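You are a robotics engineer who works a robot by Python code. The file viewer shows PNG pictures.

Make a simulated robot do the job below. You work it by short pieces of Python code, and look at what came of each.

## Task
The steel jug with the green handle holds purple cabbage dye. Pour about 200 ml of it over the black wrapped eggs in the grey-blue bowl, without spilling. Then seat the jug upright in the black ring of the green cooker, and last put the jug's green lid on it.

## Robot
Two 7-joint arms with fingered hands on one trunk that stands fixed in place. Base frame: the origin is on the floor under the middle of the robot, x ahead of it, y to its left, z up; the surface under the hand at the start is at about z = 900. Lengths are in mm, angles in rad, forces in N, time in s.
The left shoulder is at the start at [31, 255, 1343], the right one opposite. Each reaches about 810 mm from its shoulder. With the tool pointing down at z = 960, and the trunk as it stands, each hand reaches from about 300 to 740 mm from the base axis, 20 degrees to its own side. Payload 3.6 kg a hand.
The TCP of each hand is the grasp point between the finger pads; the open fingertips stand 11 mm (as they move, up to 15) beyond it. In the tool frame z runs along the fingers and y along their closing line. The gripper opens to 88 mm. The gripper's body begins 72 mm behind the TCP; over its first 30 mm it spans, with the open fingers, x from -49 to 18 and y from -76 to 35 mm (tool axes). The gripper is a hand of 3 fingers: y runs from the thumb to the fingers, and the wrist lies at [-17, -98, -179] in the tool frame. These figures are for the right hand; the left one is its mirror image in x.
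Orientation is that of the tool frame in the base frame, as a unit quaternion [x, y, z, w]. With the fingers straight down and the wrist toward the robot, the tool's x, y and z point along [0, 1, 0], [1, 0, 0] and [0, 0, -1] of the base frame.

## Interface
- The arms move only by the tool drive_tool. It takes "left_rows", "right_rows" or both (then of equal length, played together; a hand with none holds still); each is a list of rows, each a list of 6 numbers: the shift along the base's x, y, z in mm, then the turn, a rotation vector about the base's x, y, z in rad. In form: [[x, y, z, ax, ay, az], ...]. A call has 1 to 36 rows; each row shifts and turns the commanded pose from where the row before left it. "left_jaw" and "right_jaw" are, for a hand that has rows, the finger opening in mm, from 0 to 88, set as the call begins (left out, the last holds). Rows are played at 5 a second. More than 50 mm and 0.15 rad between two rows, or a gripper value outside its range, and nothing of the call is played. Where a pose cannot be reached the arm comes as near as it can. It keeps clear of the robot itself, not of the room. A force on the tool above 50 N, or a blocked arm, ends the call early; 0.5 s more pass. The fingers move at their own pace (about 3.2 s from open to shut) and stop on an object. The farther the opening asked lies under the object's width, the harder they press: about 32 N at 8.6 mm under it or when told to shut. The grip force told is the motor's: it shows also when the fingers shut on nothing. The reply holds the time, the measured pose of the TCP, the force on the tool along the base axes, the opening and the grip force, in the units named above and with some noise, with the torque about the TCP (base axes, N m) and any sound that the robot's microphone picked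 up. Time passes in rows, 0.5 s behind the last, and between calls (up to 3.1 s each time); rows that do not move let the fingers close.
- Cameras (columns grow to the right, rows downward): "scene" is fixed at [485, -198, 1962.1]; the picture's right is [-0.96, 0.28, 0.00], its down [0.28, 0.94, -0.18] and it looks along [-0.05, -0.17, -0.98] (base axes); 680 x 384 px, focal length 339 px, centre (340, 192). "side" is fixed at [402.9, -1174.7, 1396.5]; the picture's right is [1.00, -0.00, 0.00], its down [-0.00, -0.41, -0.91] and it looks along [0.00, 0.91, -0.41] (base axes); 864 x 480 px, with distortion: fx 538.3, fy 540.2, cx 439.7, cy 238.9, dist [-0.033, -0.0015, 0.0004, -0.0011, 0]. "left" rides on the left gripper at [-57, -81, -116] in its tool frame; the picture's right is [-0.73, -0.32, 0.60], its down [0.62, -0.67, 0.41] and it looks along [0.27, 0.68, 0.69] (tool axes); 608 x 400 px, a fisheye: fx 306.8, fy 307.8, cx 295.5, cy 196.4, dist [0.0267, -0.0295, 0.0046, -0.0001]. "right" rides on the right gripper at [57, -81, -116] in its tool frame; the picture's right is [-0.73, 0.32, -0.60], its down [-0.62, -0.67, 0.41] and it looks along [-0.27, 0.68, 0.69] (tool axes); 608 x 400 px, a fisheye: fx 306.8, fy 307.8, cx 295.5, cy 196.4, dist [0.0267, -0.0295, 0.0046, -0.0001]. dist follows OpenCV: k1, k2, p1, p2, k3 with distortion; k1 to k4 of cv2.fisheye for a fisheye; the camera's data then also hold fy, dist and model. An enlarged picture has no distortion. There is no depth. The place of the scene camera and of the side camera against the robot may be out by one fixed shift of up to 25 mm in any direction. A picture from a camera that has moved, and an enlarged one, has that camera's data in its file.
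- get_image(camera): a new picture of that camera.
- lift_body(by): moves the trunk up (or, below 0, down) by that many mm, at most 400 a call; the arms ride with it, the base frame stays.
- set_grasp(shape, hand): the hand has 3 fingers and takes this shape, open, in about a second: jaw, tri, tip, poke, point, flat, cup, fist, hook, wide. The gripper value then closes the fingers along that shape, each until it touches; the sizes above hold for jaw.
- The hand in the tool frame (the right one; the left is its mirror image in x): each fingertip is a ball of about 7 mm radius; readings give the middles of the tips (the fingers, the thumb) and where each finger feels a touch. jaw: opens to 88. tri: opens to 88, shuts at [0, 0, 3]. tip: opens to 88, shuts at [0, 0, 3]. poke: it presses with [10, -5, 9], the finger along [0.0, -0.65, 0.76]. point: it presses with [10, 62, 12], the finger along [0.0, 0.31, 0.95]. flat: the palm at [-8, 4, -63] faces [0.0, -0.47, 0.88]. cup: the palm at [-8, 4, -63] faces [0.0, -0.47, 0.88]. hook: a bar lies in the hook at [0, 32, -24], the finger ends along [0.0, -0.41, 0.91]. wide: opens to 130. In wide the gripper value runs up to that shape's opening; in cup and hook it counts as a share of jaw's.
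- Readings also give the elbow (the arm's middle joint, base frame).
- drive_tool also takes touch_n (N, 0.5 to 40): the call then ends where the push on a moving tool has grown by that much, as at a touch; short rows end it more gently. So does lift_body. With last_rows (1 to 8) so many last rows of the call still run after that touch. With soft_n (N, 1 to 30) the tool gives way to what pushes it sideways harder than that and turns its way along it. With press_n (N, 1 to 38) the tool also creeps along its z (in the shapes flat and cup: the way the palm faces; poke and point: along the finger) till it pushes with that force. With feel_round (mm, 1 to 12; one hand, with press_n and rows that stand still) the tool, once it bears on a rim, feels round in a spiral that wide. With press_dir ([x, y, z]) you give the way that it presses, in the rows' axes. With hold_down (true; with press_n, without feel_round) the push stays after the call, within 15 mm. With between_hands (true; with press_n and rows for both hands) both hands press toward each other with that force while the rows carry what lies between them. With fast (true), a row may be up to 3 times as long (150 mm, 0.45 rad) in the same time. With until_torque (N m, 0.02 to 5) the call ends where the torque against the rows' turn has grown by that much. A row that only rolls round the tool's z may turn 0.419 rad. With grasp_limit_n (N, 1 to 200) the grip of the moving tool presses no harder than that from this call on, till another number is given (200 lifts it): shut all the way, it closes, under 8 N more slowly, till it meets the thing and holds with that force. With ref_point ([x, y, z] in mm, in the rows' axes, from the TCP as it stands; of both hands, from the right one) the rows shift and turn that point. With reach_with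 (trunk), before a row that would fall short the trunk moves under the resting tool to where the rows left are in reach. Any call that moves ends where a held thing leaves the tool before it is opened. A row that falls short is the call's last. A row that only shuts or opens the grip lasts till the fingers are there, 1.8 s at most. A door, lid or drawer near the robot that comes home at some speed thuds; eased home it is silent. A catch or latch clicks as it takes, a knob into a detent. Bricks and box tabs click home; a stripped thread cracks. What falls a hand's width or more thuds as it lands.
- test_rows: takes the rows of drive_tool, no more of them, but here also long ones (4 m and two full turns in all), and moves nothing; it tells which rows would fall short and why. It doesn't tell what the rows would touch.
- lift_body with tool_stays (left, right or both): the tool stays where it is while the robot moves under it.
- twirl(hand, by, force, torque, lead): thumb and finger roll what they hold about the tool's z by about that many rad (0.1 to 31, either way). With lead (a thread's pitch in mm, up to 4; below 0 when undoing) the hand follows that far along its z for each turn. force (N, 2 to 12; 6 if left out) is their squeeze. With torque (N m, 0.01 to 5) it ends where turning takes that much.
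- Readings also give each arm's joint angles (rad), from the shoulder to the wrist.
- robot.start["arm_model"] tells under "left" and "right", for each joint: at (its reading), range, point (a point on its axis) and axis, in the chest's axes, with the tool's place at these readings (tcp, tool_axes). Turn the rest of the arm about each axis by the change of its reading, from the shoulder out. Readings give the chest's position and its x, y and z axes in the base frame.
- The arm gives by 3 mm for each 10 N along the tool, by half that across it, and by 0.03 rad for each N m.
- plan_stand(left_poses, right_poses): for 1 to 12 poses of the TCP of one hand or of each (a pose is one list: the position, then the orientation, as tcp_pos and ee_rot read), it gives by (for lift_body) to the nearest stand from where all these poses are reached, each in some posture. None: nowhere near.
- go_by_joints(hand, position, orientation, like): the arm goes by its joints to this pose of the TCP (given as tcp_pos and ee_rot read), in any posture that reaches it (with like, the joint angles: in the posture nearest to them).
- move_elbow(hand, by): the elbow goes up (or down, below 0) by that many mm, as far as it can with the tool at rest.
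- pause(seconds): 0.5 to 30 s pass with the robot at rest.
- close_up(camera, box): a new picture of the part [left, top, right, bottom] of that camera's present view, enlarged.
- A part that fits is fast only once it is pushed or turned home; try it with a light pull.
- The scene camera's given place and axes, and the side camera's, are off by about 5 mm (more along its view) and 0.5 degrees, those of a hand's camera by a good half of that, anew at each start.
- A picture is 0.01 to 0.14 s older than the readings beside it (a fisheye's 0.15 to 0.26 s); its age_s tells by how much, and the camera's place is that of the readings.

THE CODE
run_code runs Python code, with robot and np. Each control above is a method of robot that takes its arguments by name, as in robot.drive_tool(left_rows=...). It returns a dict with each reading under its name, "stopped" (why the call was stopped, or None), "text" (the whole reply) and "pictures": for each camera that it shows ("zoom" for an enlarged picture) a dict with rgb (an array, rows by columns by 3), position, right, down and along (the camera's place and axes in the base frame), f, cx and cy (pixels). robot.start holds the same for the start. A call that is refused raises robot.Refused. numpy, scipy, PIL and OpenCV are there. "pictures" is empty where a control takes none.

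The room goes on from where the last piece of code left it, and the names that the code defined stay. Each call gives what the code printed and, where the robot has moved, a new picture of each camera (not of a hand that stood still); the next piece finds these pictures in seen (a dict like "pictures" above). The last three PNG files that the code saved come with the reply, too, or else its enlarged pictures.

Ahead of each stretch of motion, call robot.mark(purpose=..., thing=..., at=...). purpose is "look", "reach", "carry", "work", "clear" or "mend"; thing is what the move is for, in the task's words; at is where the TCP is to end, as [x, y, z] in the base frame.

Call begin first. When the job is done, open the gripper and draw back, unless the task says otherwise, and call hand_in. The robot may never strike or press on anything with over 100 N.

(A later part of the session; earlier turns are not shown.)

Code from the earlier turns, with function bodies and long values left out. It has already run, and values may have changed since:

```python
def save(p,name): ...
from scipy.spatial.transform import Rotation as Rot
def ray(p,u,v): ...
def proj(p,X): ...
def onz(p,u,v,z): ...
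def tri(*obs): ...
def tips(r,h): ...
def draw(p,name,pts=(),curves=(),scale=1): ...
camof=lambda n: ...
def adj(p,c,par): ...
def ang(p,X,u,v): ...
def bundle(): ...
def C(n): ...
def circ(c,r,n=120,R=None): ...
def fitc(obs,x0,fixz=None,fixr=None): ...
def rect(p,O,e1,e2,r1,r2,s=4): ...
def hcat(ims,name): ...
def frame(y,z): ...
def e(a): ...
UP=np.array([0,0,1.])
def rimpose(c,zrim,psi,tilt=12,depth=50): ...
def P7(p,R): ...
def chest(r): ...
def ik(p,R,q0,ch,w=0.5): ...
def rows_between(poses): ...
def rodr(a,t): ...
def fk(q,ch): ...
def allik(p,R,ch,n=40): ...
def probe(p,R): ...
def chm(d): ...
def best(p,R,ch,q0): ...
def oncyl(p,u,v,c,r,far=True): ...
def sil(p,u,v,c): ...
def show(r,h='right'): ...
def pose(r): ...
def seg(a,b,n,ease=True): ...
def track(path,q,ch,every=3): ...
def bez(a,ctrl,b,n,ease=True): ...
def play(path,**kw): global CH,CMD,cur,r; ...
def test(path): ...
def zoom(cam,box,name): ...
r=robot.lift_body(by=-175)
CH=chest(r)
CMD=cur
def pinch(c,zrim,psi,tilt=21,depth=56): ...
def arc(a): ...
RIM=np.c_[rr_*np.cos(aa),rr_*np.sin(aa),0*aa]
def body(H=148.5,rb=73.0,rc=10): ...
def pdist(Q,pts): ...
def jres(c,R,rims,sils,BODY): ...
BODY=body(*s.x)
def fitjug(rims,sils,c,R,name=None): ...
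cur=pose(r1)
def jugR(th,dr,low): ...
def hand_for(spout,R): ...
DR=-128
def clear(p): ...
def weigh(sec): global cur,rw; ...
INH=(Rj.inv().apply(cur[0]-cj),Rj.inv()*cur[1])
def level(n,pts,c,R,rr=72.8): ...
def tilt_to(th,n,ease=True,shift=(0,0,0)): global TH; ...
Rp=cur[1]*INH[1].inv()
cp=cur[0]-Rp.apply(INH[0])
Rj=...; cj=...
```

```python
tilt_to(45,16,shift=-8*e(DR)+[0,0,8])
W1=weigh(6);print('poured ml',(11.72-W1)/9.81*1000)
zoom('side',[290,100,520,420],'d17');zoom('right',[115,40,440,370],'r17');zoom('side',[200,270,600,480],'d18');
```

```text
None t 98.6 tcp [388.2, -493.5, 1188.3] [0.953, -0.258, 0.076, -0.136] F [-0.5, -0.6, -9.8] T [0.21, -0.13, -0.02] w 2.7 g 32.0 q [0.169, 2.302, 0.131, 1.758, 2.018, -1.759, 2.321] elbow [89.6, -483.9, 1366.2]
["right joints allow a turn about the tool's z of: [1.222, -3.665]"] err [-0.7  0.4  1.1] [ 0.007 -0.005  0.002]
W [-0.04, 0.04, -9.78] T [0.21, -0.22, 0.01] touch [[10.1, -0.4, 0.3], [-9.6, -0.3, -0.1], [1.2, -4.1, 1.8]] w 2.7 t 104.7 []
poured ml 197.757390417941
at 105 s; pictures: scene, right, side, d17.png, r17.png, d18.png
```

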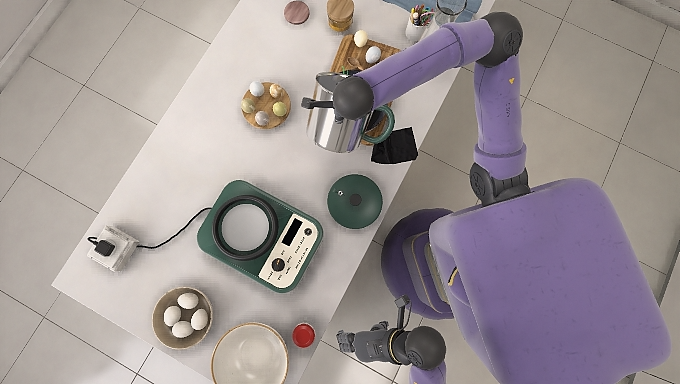

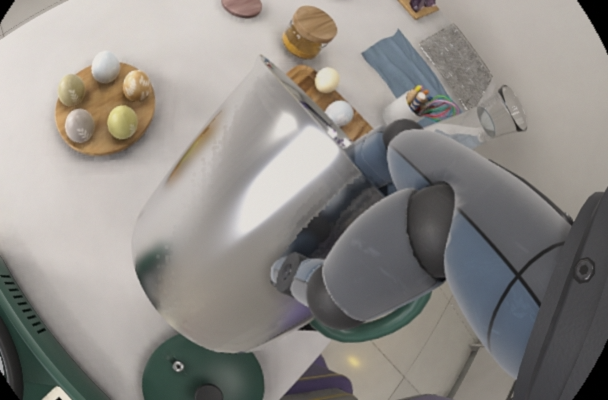

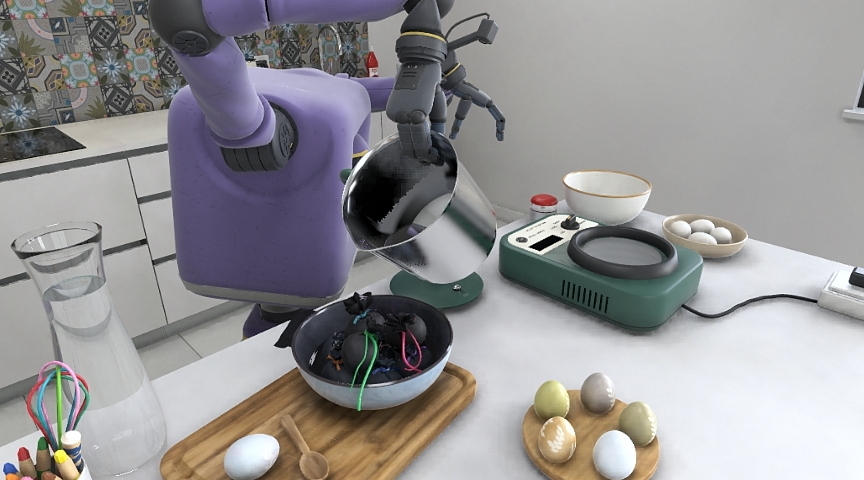

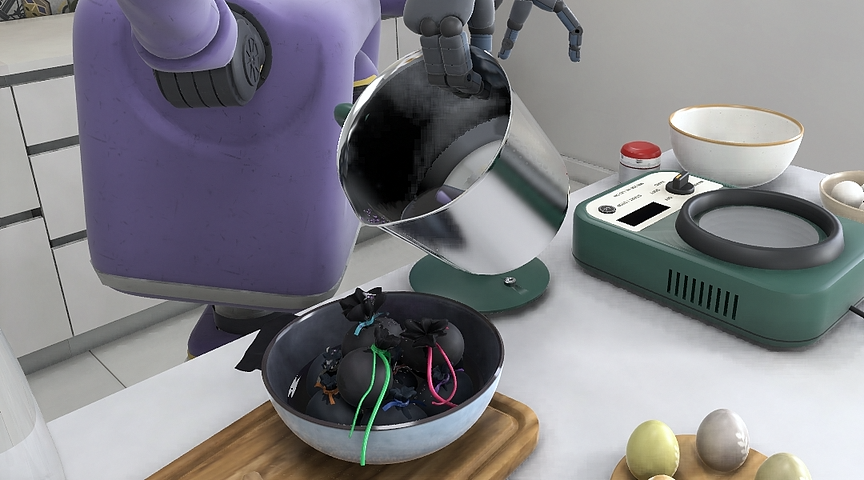

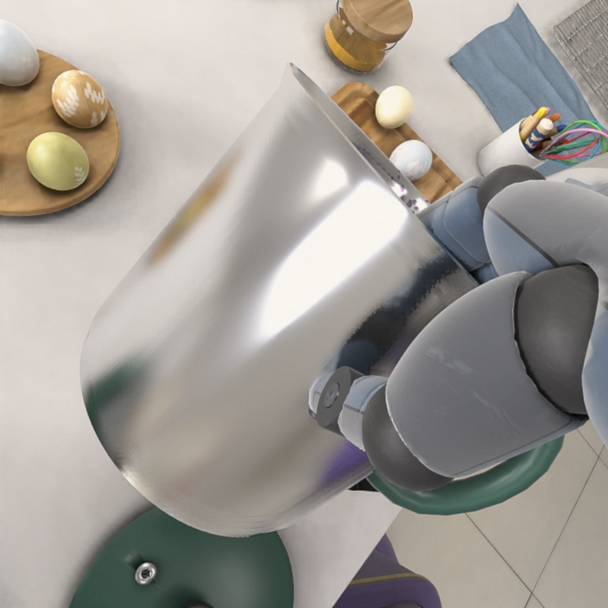

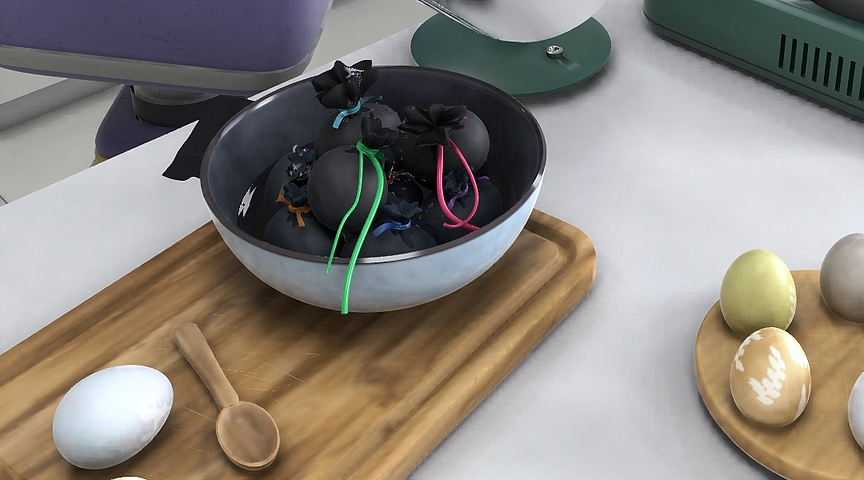

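```python
Rp=cur[1]*INH[1].inv();cp=cur[0]-Rp.apply(INH[0])
cj,Rj=fitjug([('d17',[(337,155),(359,97),(412,54),(497,62),(513,108),(490,169),(440,208),(400,221),(366,225),(349,208)]),('r17',[(290,62),(350,120),(410,180),(360,160)])],
 [('d17',[(492,274),(435,257),(569,194),(548,246),(545,128)]),('r17',[(80,372),(112,461),(240,537),(153,247),(232,143),(330,500)])],cp,Rp)
INH=(Rj.inv().apply(cur[0]-cj),Rj.inv()*cur[1])
zoom('scene',[200,188,290,266],'s18');zoom('side',[555,215,695,290],'d19')
plate=fitc([(C('s5'),[(219,172),(289,100),(359,167),(289,240),(240,121),(339,121),(239,220),(338,219)]),
 (C('l2'),[(88,318),(297,268),(230,227),(150,359),(130,259)]),(C('d6'),[(420,168),(580,236),(520,188),(345,181)]),(C('r3'),[(299,306),(325,278),(446,382),(400,308)])],[700,-330,975,70]);print('plate',plate)
RC=np.r_[plate[0][:2],0]
cs=[circ(plate[0][:3],plate[0][3]),circ(RC+[0,0,975],77),circ(RC+[0,0,975],92.5),circ(RC+[0,0,993],84)]
draw(C('s18'),'s18',curves=cs,scale=2);draw(C('d19'),'d19',curves=cs,scale=1.5)
```

```text
rms 1.05 rim c [ 345.3 -569.2 1177.9] tilt 45.0 dir -128.8 low side vs spout 6.9
 spout [ 297.9 -611.2 1115.4] lowest [ 377.4 -525.6 1026.9] tcp in jug [-65.8 -21.7 -53.6] axis in tool [-0.037  0.463 -0.886] spout in tool [-0.269  0.849  0.455]
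plate (array([ 710.7, -342.8,  977.9,   66.1]), array([ 0.6,  0.2, -0.1,  0.3,  1.3, -1.6, -0.3,  1. , -0.3,  0.1,  0.2, -0.1, -0.1,  0.2, -1.2, -1.4,  0.6, -0.3,  0.4,  0.5, -0.5]))
at 105 s; pictures: s18.png, d19.png
```

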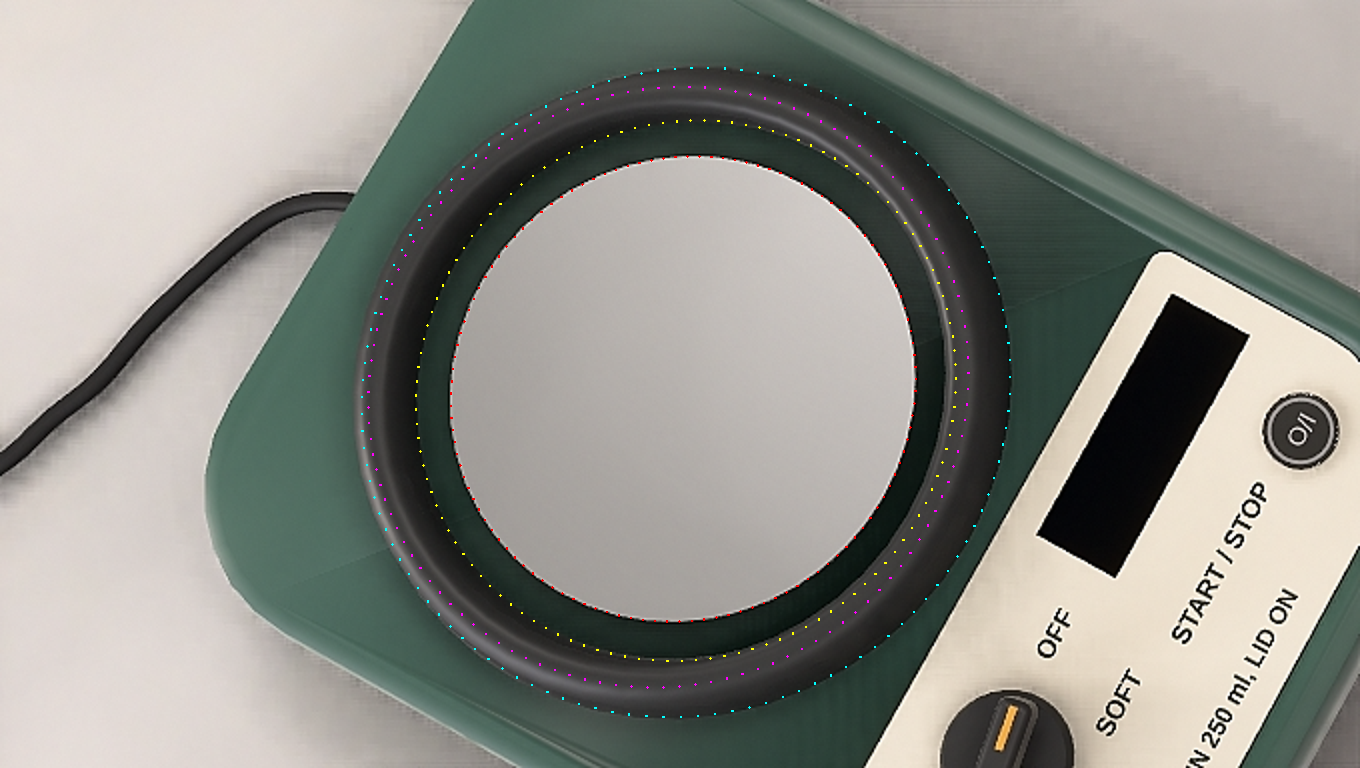

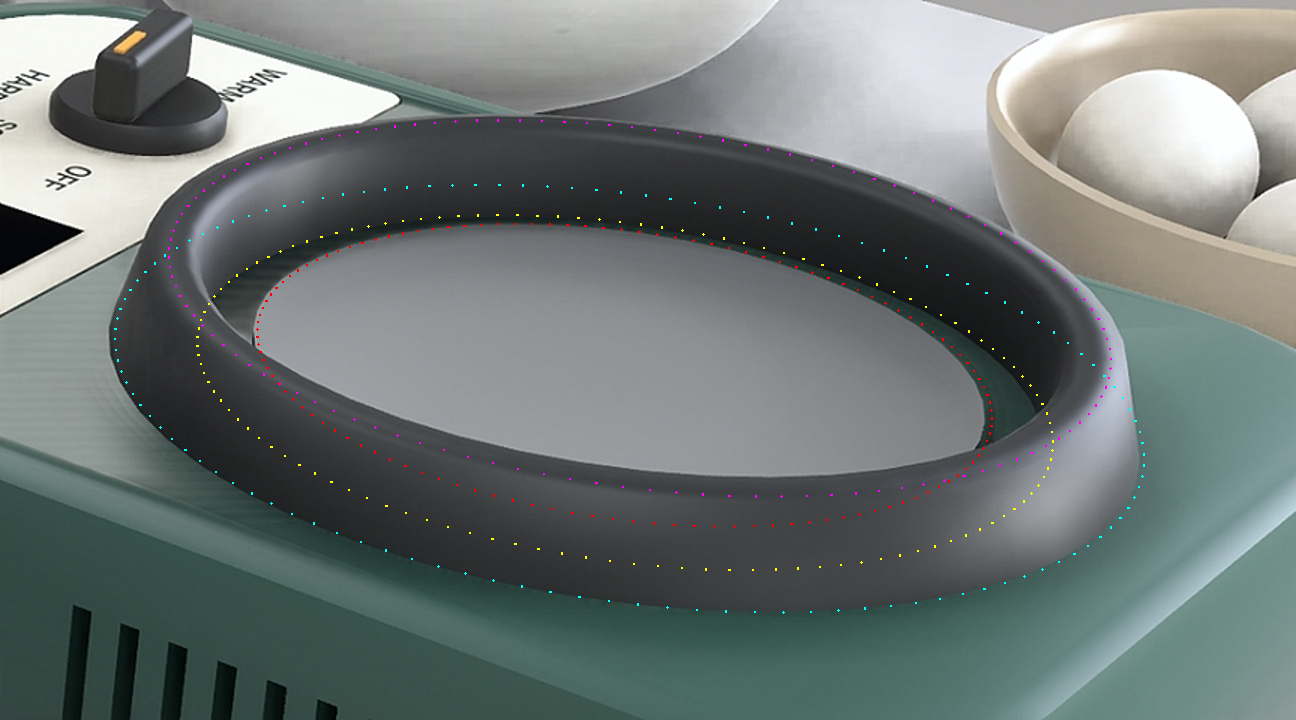

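```python
def seatpose(psi,zb):
    a=np.degrees(np.arctan2(INH[0][1],INH[0][0]));R=Rot.from_euler('z',psi-a,degrees=True);c=RC+[0,0,zb+147.3]
    return c+R.apply(INH[0]),R*INH[1]
def carry(a,b,ctrl,n,lag=0.0):
    # yaw and tilt interpolated separately
    s=(1-np.cos(np.pi*np.linspace(0,1,n+1)[1:]))/2
    base=bez(a,ctrl,b,n)
    xa=a[1].apply([1,0,0]);xb=b[1].apply([1,0,0]);yaw=(np.arctan2(xb[1],xb[0])-np.arctan2(xa[1],xa[0])+np.pi)%(2*np.pi)-np.pi
    w=(Rot.from_rotvec([0,0,-yaw])*b[1]*a[1].inv()).as_rotvec()
    return [(p[0],Rot.from_rotvec([0,0,yaw*t])*Rot.from_rotvec(w*t)*a[1]) for p,t in zip(base,s)]
for psi in (145,155,165):
    hov=seatpose(psi,1018);path=carry(CMD,hov,[CMD[0]+[60,70,-5],hov[0]+[-50,-20,25]],34)
    print(psi,hov[0],test(path+[seatpose(psi,975)]));print([clear(p) for p in path[::3]])
    track(path,rw['right_joint angles'],CH,6)
```

```text
145 [ 653.958 -303.069 1111.697] every row is in reach
[[1026, 32, 39, 44], [1026, 33, 44, 49], [1026, 38, 56, 62], [1026, 53, 76, 87], [1024, 81, 109, 125], [1021, 121, 152, 175], [1018, 170, 202, 230], [1016, 218, 251, 281], [1016, 258, 292, 322], [1016, 286, 320, 351], [1018, 302, 336, 367], [1018, 307, 341, 372]]
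0 0.0 [ 0.14  2.31  0.14  1.75  2.01 -1.75  2.32] [[98.0, -484.0, 1367.0], [384.0, -441.0, 1385.0]]
6 0.0 [ 0.04  2.37  0.21  1.75  1.99 -1.72  2.24] [[121.0, -468.0, 1379.0], [404.0, -408.0, 1379.0]]
12 0.0 [-0.19  2.54  0.37  1.72  1.91 -1.61  2.1 ] [[180.0, -424.0, 1395.0], [451.0, -330.0, 1355.0]]
18 0.0 [-0.58  2.54  0.81  1.64  1.49 -1.7   1.97] [[263.0, -415.0, 1344.0], [496.0, -247.0, 1309.0]]
24 0.0 [-0.89  2.54  1.1   1.62  1.04 -1.67  1.77] [[309.0, -411.0, 1286.0], [514.0, -208.0, 1259.0]]
30 0.0 [-0.93  2.53  1.08  1.65  0.86 -1.51  1.72] [[314.0, -413.0, 1274.0], [513.0, -208.0, 1229.0]]
33 0.0 [-0.93  2.52  1.08  1.66  0.83 -1.49  1.71] [[314.0, -415.0, 1273.0], [512.0, -209.0, 1225.0]]
155 [ 647.92  -313.525 1111.697] every row is in reach
[[1026, 32, 39, 44], [1026, 33, 44, 49], [1026, 38, 56, 62], [1026, 53, 76, 87], [1024, 79, 108, 125], [1021, 119, 150, 174], [1018, 167, 200, 228], [1016, 216, 249, 279], [1016, 257, 290, 321], [1016, 286, 319, 350], [1018, 302, 336, 367], [1018, 307, 341, 372]]
0 0.0 [ 0.14  2.31  0.14  1.75  2.01 -1.75  2.31] [[98.0, -484.0, 1367.0], [384.0, -441.0, 1385.0]]
6 0.0 [ 0.04  2.36  0.22  1.75  1.98 -1.72  2.22] [[120.0, -469.0, 1378.0], [403.0, -408.0, 1379.0]]
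12 0.0 [-0.17  2.51  0.36  1.75  1.88 -1.59  2.06] [[174.0, -430.0, 1394.0], [445.0, -334.0, 1355.0]]
18 0.0 [-0.48  2.54  0.68  1.71  1.51 -1.56  1.91] [[243.0, -417.0, 1360.0], [481.0, -260.0, 1309.0]]
24 0.0 [-0.66  2.54  0.81  1.72  1.14 -1.39  1.78] [[278.0, -415.0, 1328.0], [493.0, -235.0, 1259.0]]
30 0.0 [-0.71  2.51  0.78  1.76  0.91 -1.2   1.76] [[282.0, -422.0, 1316.0], [492.0, -243.0, 1229.0]]
33 0.0 [-0.71  2.51  0.77  1.77  0.88 -1.18  1.76] [[282.0, -424.0, 1314.0], [492.0, -246.0, 1225.0]]
165 [ 643.791 -324.872 1111.697] every row is in reach
[[1026, 32, 39, 44], [1026, 33, 44, 49], [1026, 38, 56, 62], [1026, 52, 75, 86], [1024, 78, 106, 124], [1021, 117, 149, 173], [1018, 165, 198, 226], [1016, 214, 247, 277], [1016, 256, 289, 320], [1016, 285, 319, 350], [1018, 302, 336, 367], [1018, 307, 341, 372]]
0 0.0 [ 0.14  2.31  0.14  1.75  2.01 -1.75  2.31] [[98.0, -484.0, 1367.0], [384.0, -441.0, 1385.0]]
6 0.0 [ 0.05  2.36  0.22  1.76  1.98 -1.71  2.21] [[119.0, -470.0, 1377.0], [402.0, -409.0, 1379.0]]
12 0.0 [-0.15  2.49  0.36  1.77  1.86 -1.57  2.01] [[169.0, -436.0, 1391.0], [439.0, -338.0, 1355.0]]
18 0.0 [-0.39  2.54  0.57  1.77  1.52 -1.42  1.84] [[225.0, -420.0, 1373.0], [467.0, -275.0, 1309.0]]
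24 0.0 [-0.52  2.53  0.61  1.8   1.15 -1.15  1.75] [[251.0, -421.0, 1351.0], [477.0, -264.0, 1259.0]]
30 0.0 [-0.58  2.47  0.6   1.82  0.87 -0.94  1.74] [[256.0, -435.0, 1333.0], [478.0, -282.0, 1229.0]]
33 0.0 [-0.58  2.46  0.6   1.82  0.83 -0.92  1.74] [[256.0, -438.0, 1330.0], [478.0, -285.0, 1225.0]]
at 105 s; pictures: scene, side
```

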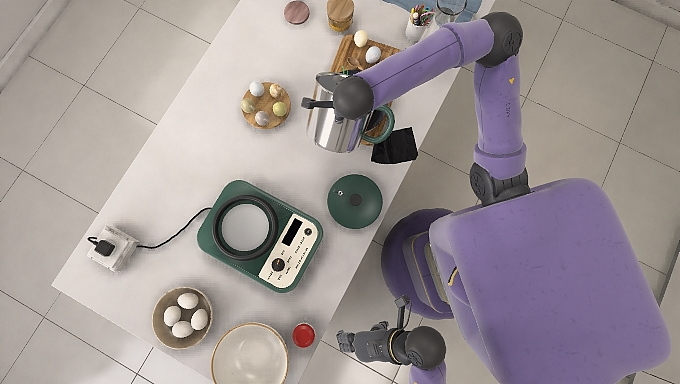

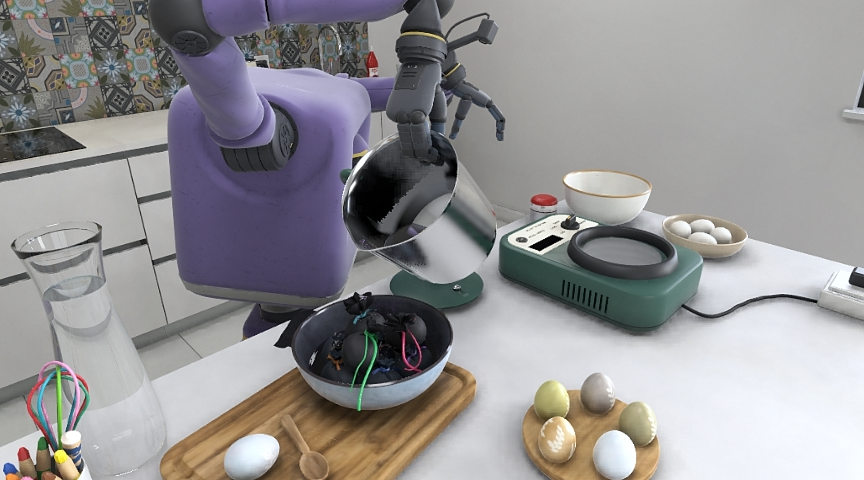

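```python
hov=seatpose(165,1022);path=carry(CMD,hov,[CMD[0]+[60,70,0],hov[0]+[-50,-20,28]],34)
robot.mark(purpose='carry',thing='steel jug to the black ring of the cooker',at=seatpose(165,978)[0].tolist())
play(path);print(r.get('right_touch'))
zoom('side',[540,100,720,300],'d20');zoom('scene',[180,175,310,280],'s20');zoom('right',[80,40,420,390],'r20');
```

```text
None t 112.4 tcp [643.0, -324.0, 1115.2] [0.781, 0.577, 0.129, 0.202] F [0.2, -0.2, -9.7] T [0.31, 0.6, -0.01] w 2.3 g 32.3 q [-0.691, 2.34, 0.817, 1.843, 0.801, -1.045, 1.606] elbow [255.2, -463.3, 1298.4]
["right joints allow a turn about the tool's z of: [1.047, -0.698]"] err [-0.8  0.9 -0.5] [ 0.005 -0.003  0.003]
[[9.6, -0.7, -1.8], [-10.2, -1.2, -0.3], [1.0, -6.9, 2.6]]
at 112 s; pictures: scene, right, side, d20.png, s20.png, r20.png
```

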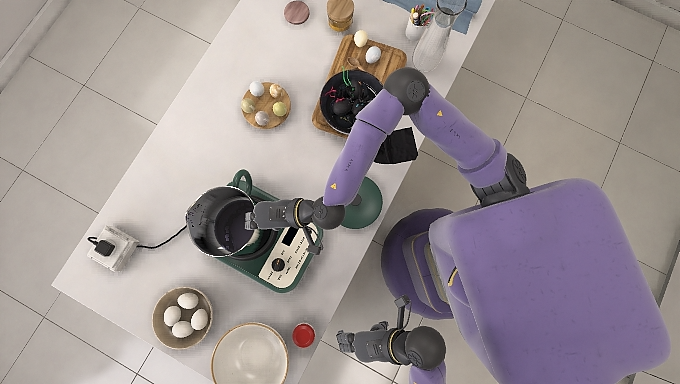

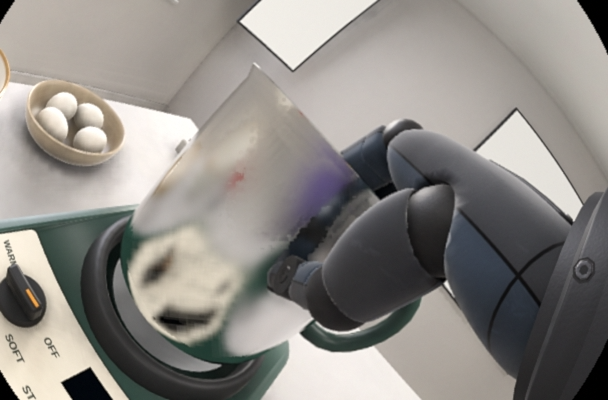

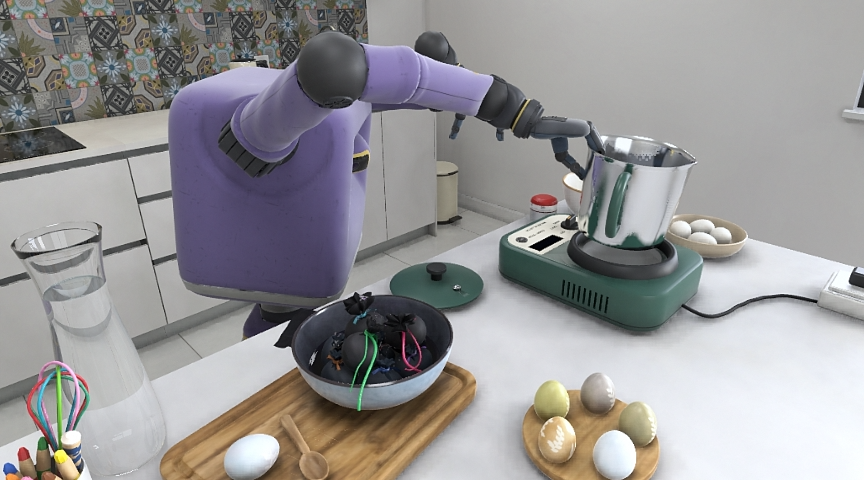

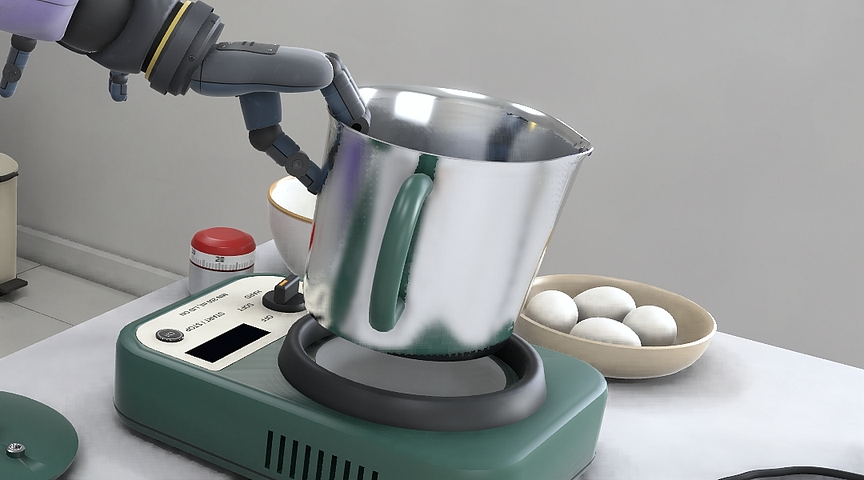

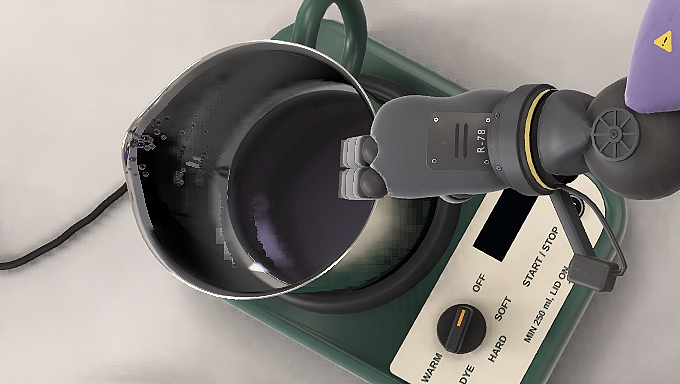

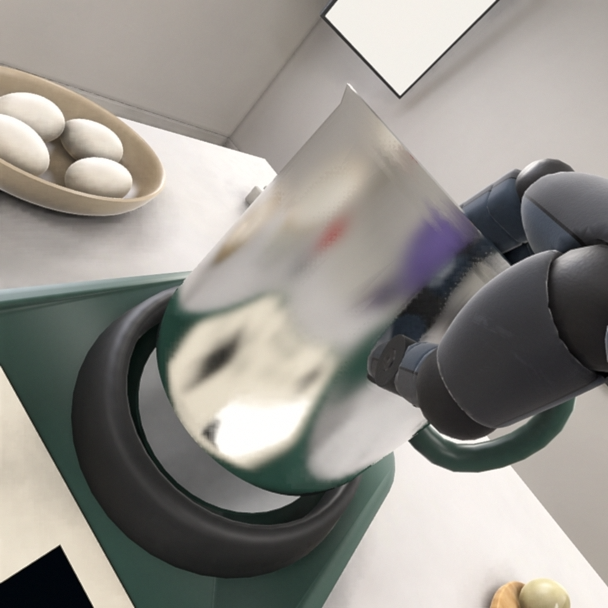

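```python
Rp=cur[1]*INH[1].inv();cp=cur[0]-Rp.apply(INH[0])
cj,Rj=fitjug([('d20',[(593,151),(550,115),(480,93),(400,85.5),(329,107),(400,148),(500,163),(560,160)]),('s20',[(122,152),(133,122),(175,78),(262,40),(345,68),(375,115),(250,299),(330,270),(175,274),(135,208)]),('r20',[(348,84),(400,143),(460,207)])],
 [('d20',[(304,295),(316,205),(514,330),(550,240),(350,343)]),('r20',[(157,350),(190,437),(303,495),(228,231),(290,161),(385,455)])],cp,Rp)
draw(C('d20'),'a',curves=[Rj.apply(RIM)+cj,Rj.apply(BODY[72:144])+cj,Rj.apply(BODY[-72:])+cj],pts=tips(r,'right'),scale=1.5)
draw(C('r20'),'b',curves=[Rj.apply(RIM)+cj,Rj.apply(BODY[72:144])+cj]+cs,scale=1.5)
print('bottom centre',Rj.apply([0,0,-147.3])+cj,r['right_fingertips'])
```

```text
rms 1.0 rim c [ 713.3 -346.1 1160.4] tilt 5.5 dir -44.1 low side vs spout -16.2
 spout [ 791.7 -387.5 1152.2] lowest [ 747.9 -377.8 1007.9] tcp in jug [-68.  -14.7 -51.3] axis in tool [-0.074  0.537 -0.84 ] spout in tool [-0.176  0.822  0.541]
bottom centre [ 703.193 -336.272 1013.732] [[9.9, 1.9, 0.9], [-9.8, 1.9, 2.1], [1.0, -11.5, 1.6]]
at 112 s; pictures: a.png, b.png
```

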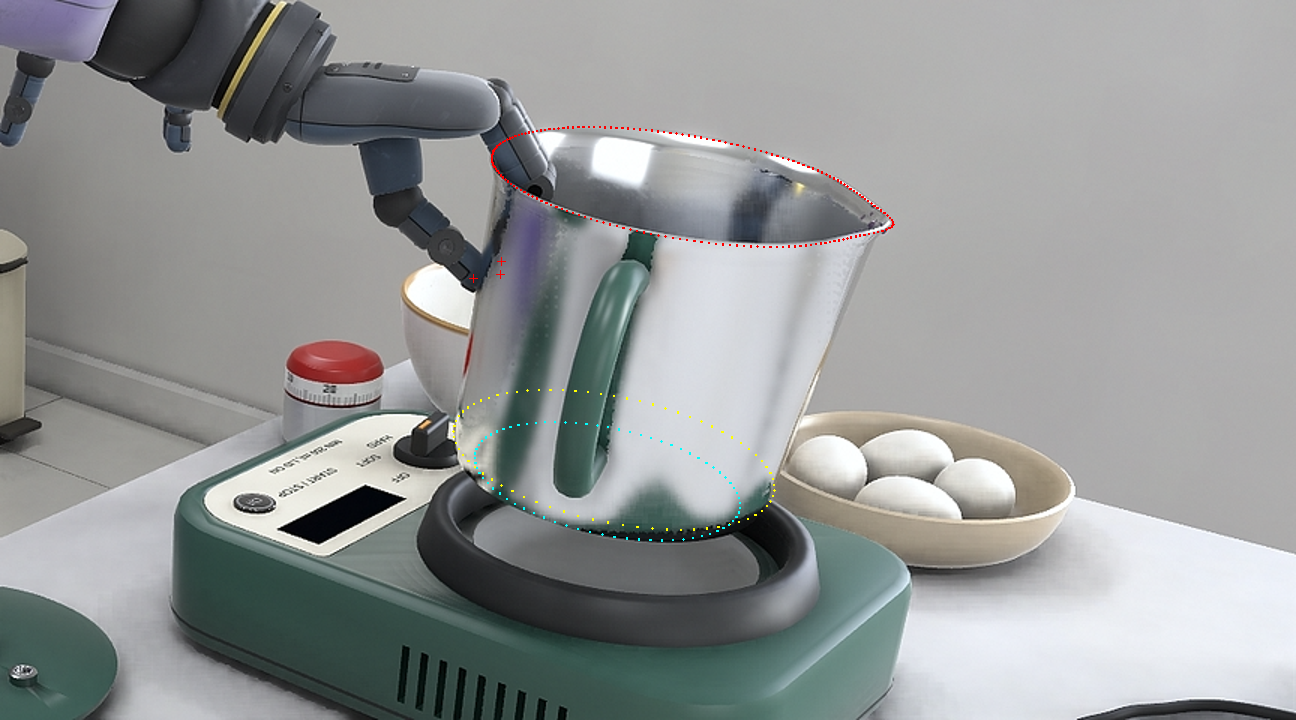

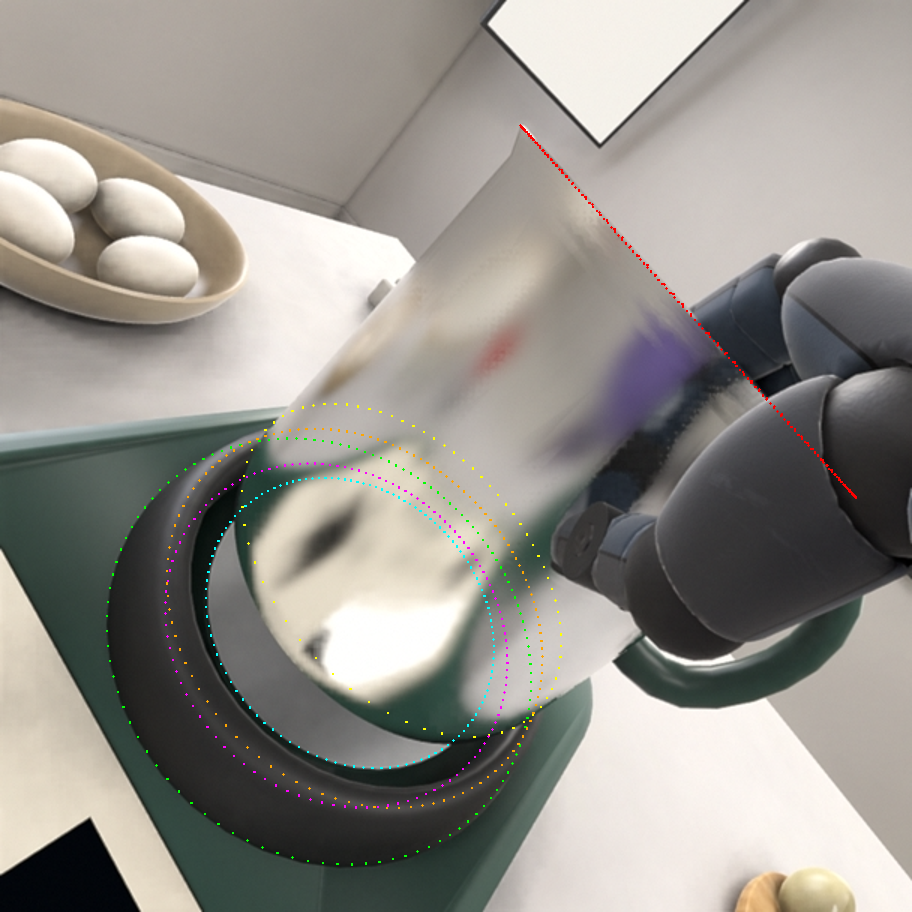

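```python
a=Rj.apply([0,0,1]);ax=np.cross(a,UP);dR=Rot.from_rotvec(ax/np.linalg.norm(ax)*np.arccos(a[2]))
bc=Rj.apply([0,0,-147.3])+cj
newp=RC+[0,0,998]+dR.apply(cur[0]-bc)
tgt=(CMD[0]+newp-cur[0],Rot.from_rotvec(dR.as_rotvec()*1.08)*CMD[1])
path=bez(CMD,[np.r_[tgt[0][:2],CMD[0][2]-5]],tgt,8);print(tgt[0],test(path+[(tgt[0]-[0,0,25],tgt[1])]))
play(path)
zoom('side',[540,100,720,300],'d21');zoom('scene',[180,175,310,280],'s21');zoom('right',[80,40,420,390],'r21');
Rp=dR*Rj;cp=RC+[0,0,998+147.3]
for n in ('d21','s21','r21'): draw(C(n),n,curves=[Rp.apply(RIM)+cp,Rp.apply(BODY[72:144])+cp],scale=1.5)
```

```text
[ 644.484 -324.798 1094.536] every row is in reach
None t 114.3 tcp [645.3, -323.7, 1095.3] [0.768, 0.573, 0.137, 0.251] F [0.3, 0.0, -9.4] T [0.29, 0.61, -0.03] w 2.3 g 32.2 q [-0.75, 2.349, 0.791, 1.894, 0.602, -1.101, 1.73] elbow [260.7, -463.7, 1288.2]
["right joints allow a turn about the tool's z of: [1.047, -0.873]"] err [0.8 1.1 0.8] [ 0.006 -0.002  0.003]
at 114 s; pictures: scene, right, side, d21.png, s21.png, r21.png
```

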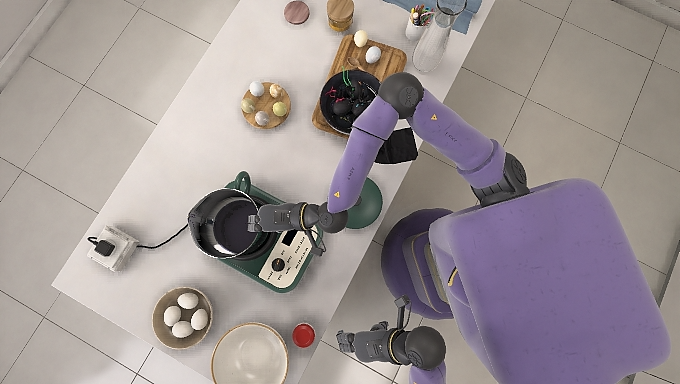

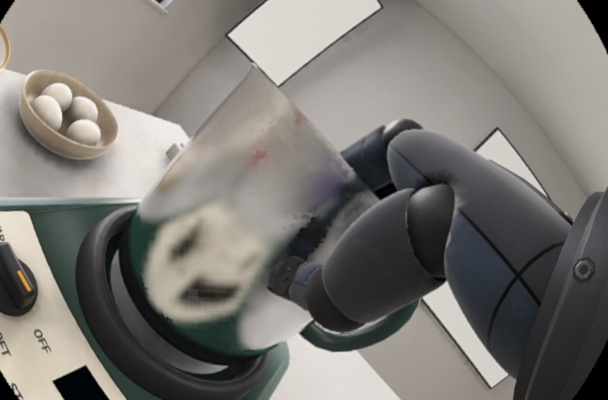

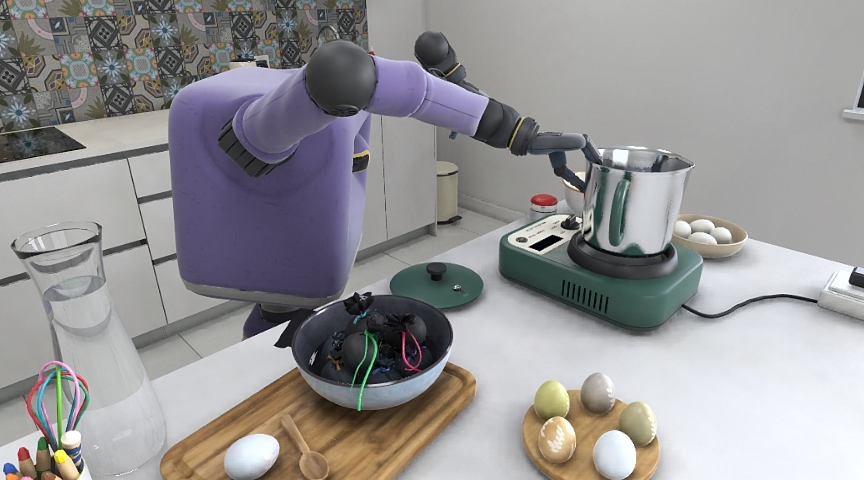

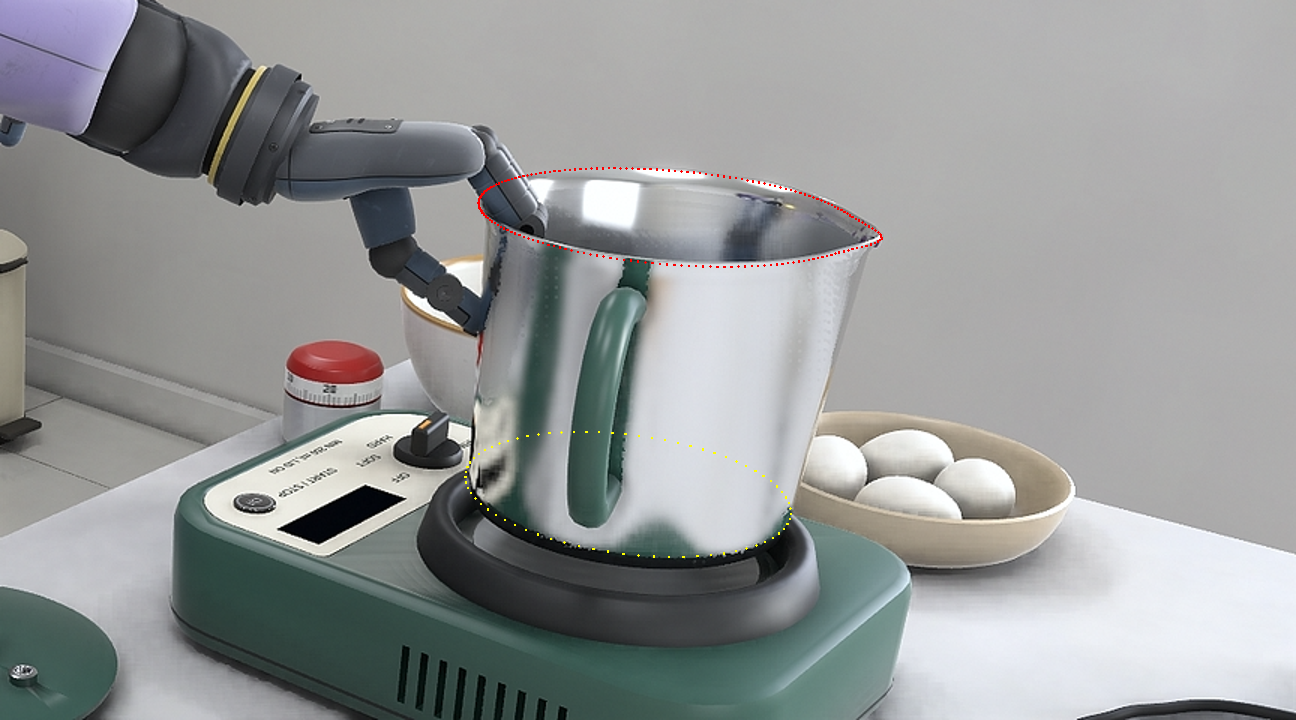

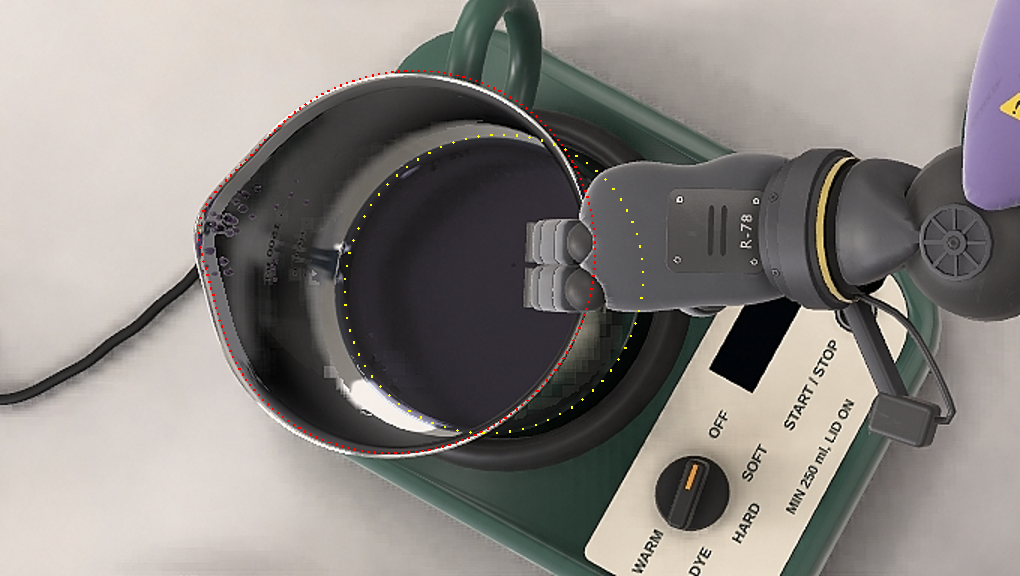

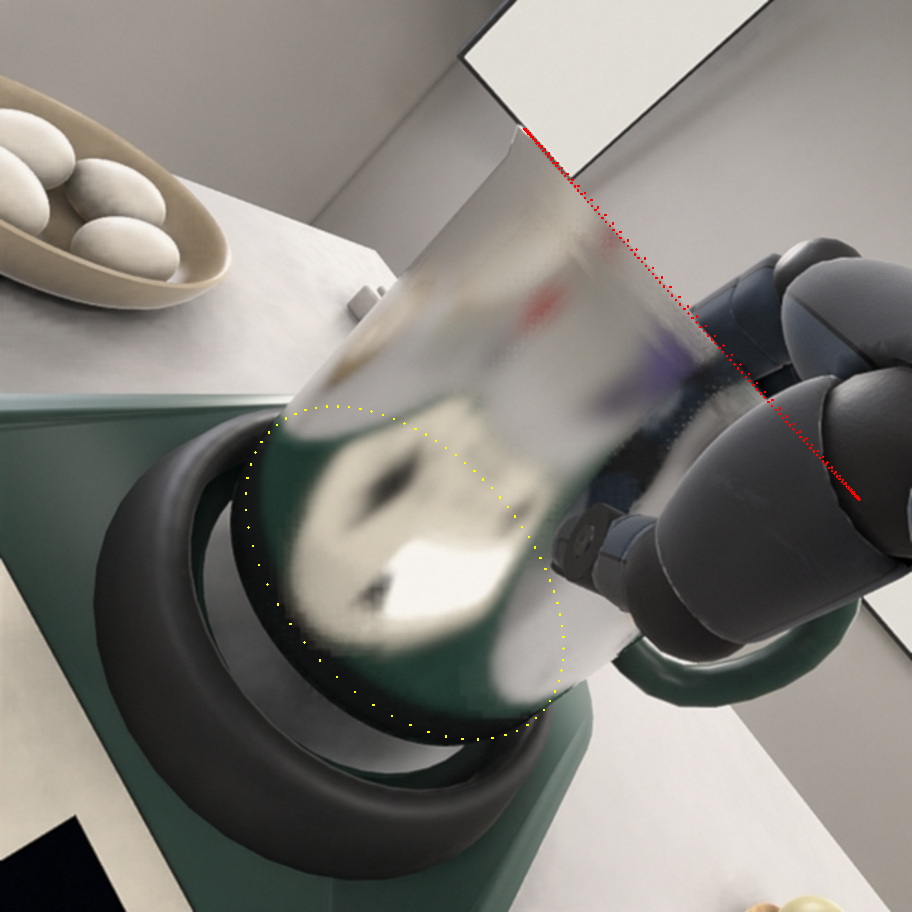

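```python
tgt=(CMD[0]+[-0.7,-1.2,-25],CMD[1])
play(bez(CMD,[np.r_[tgt[0][:2],CMD[0][2]-14]],tgt,12),touch_n=9)
weigh(1)
zoom('side',[540,120,720,300],'d22');zoom('scene',[180,175,310,280],'s22');zoom('right',[50,40,420,400],'r22');
cp=RC+[0,0,978+147.3]
for n in ('d22','s22','r22'): draw(C(n),n,curves=[Rp.apply(RIM)+cp],scale=1.5)
```

```text
None t 117.0 tcp [642.1, -325.3, 1073.2] [0.768, 0.573, 0.138, 0.251] F [-1.0, -0.4, -2.2] T [0.31, 0.6, -0.02] w 2.5 g 32.0 q [-0.796, 2.34, 0.778, 1.909, 0.538, -1.108, 1.782] elbow [270.6, -464.5, 1278.9]
["right joints allow a turn about the tool's z of: [1.047, -1.047]"] err [-1.7  0.7  3.7] [ 0.007 -0.004  0.003]
W [-0.76, 0.46, -2.18] T [0.35, 0.57, 0.02] touch [[8.9, -1.3, -0.8], [-9.9, -1.5, -0.3], [1.2, -6.8, 2.8]] w 2.5 t 118.0 []
at 118 s; pictures: scene, right, side, d22.png, s22.png, r22.png
```

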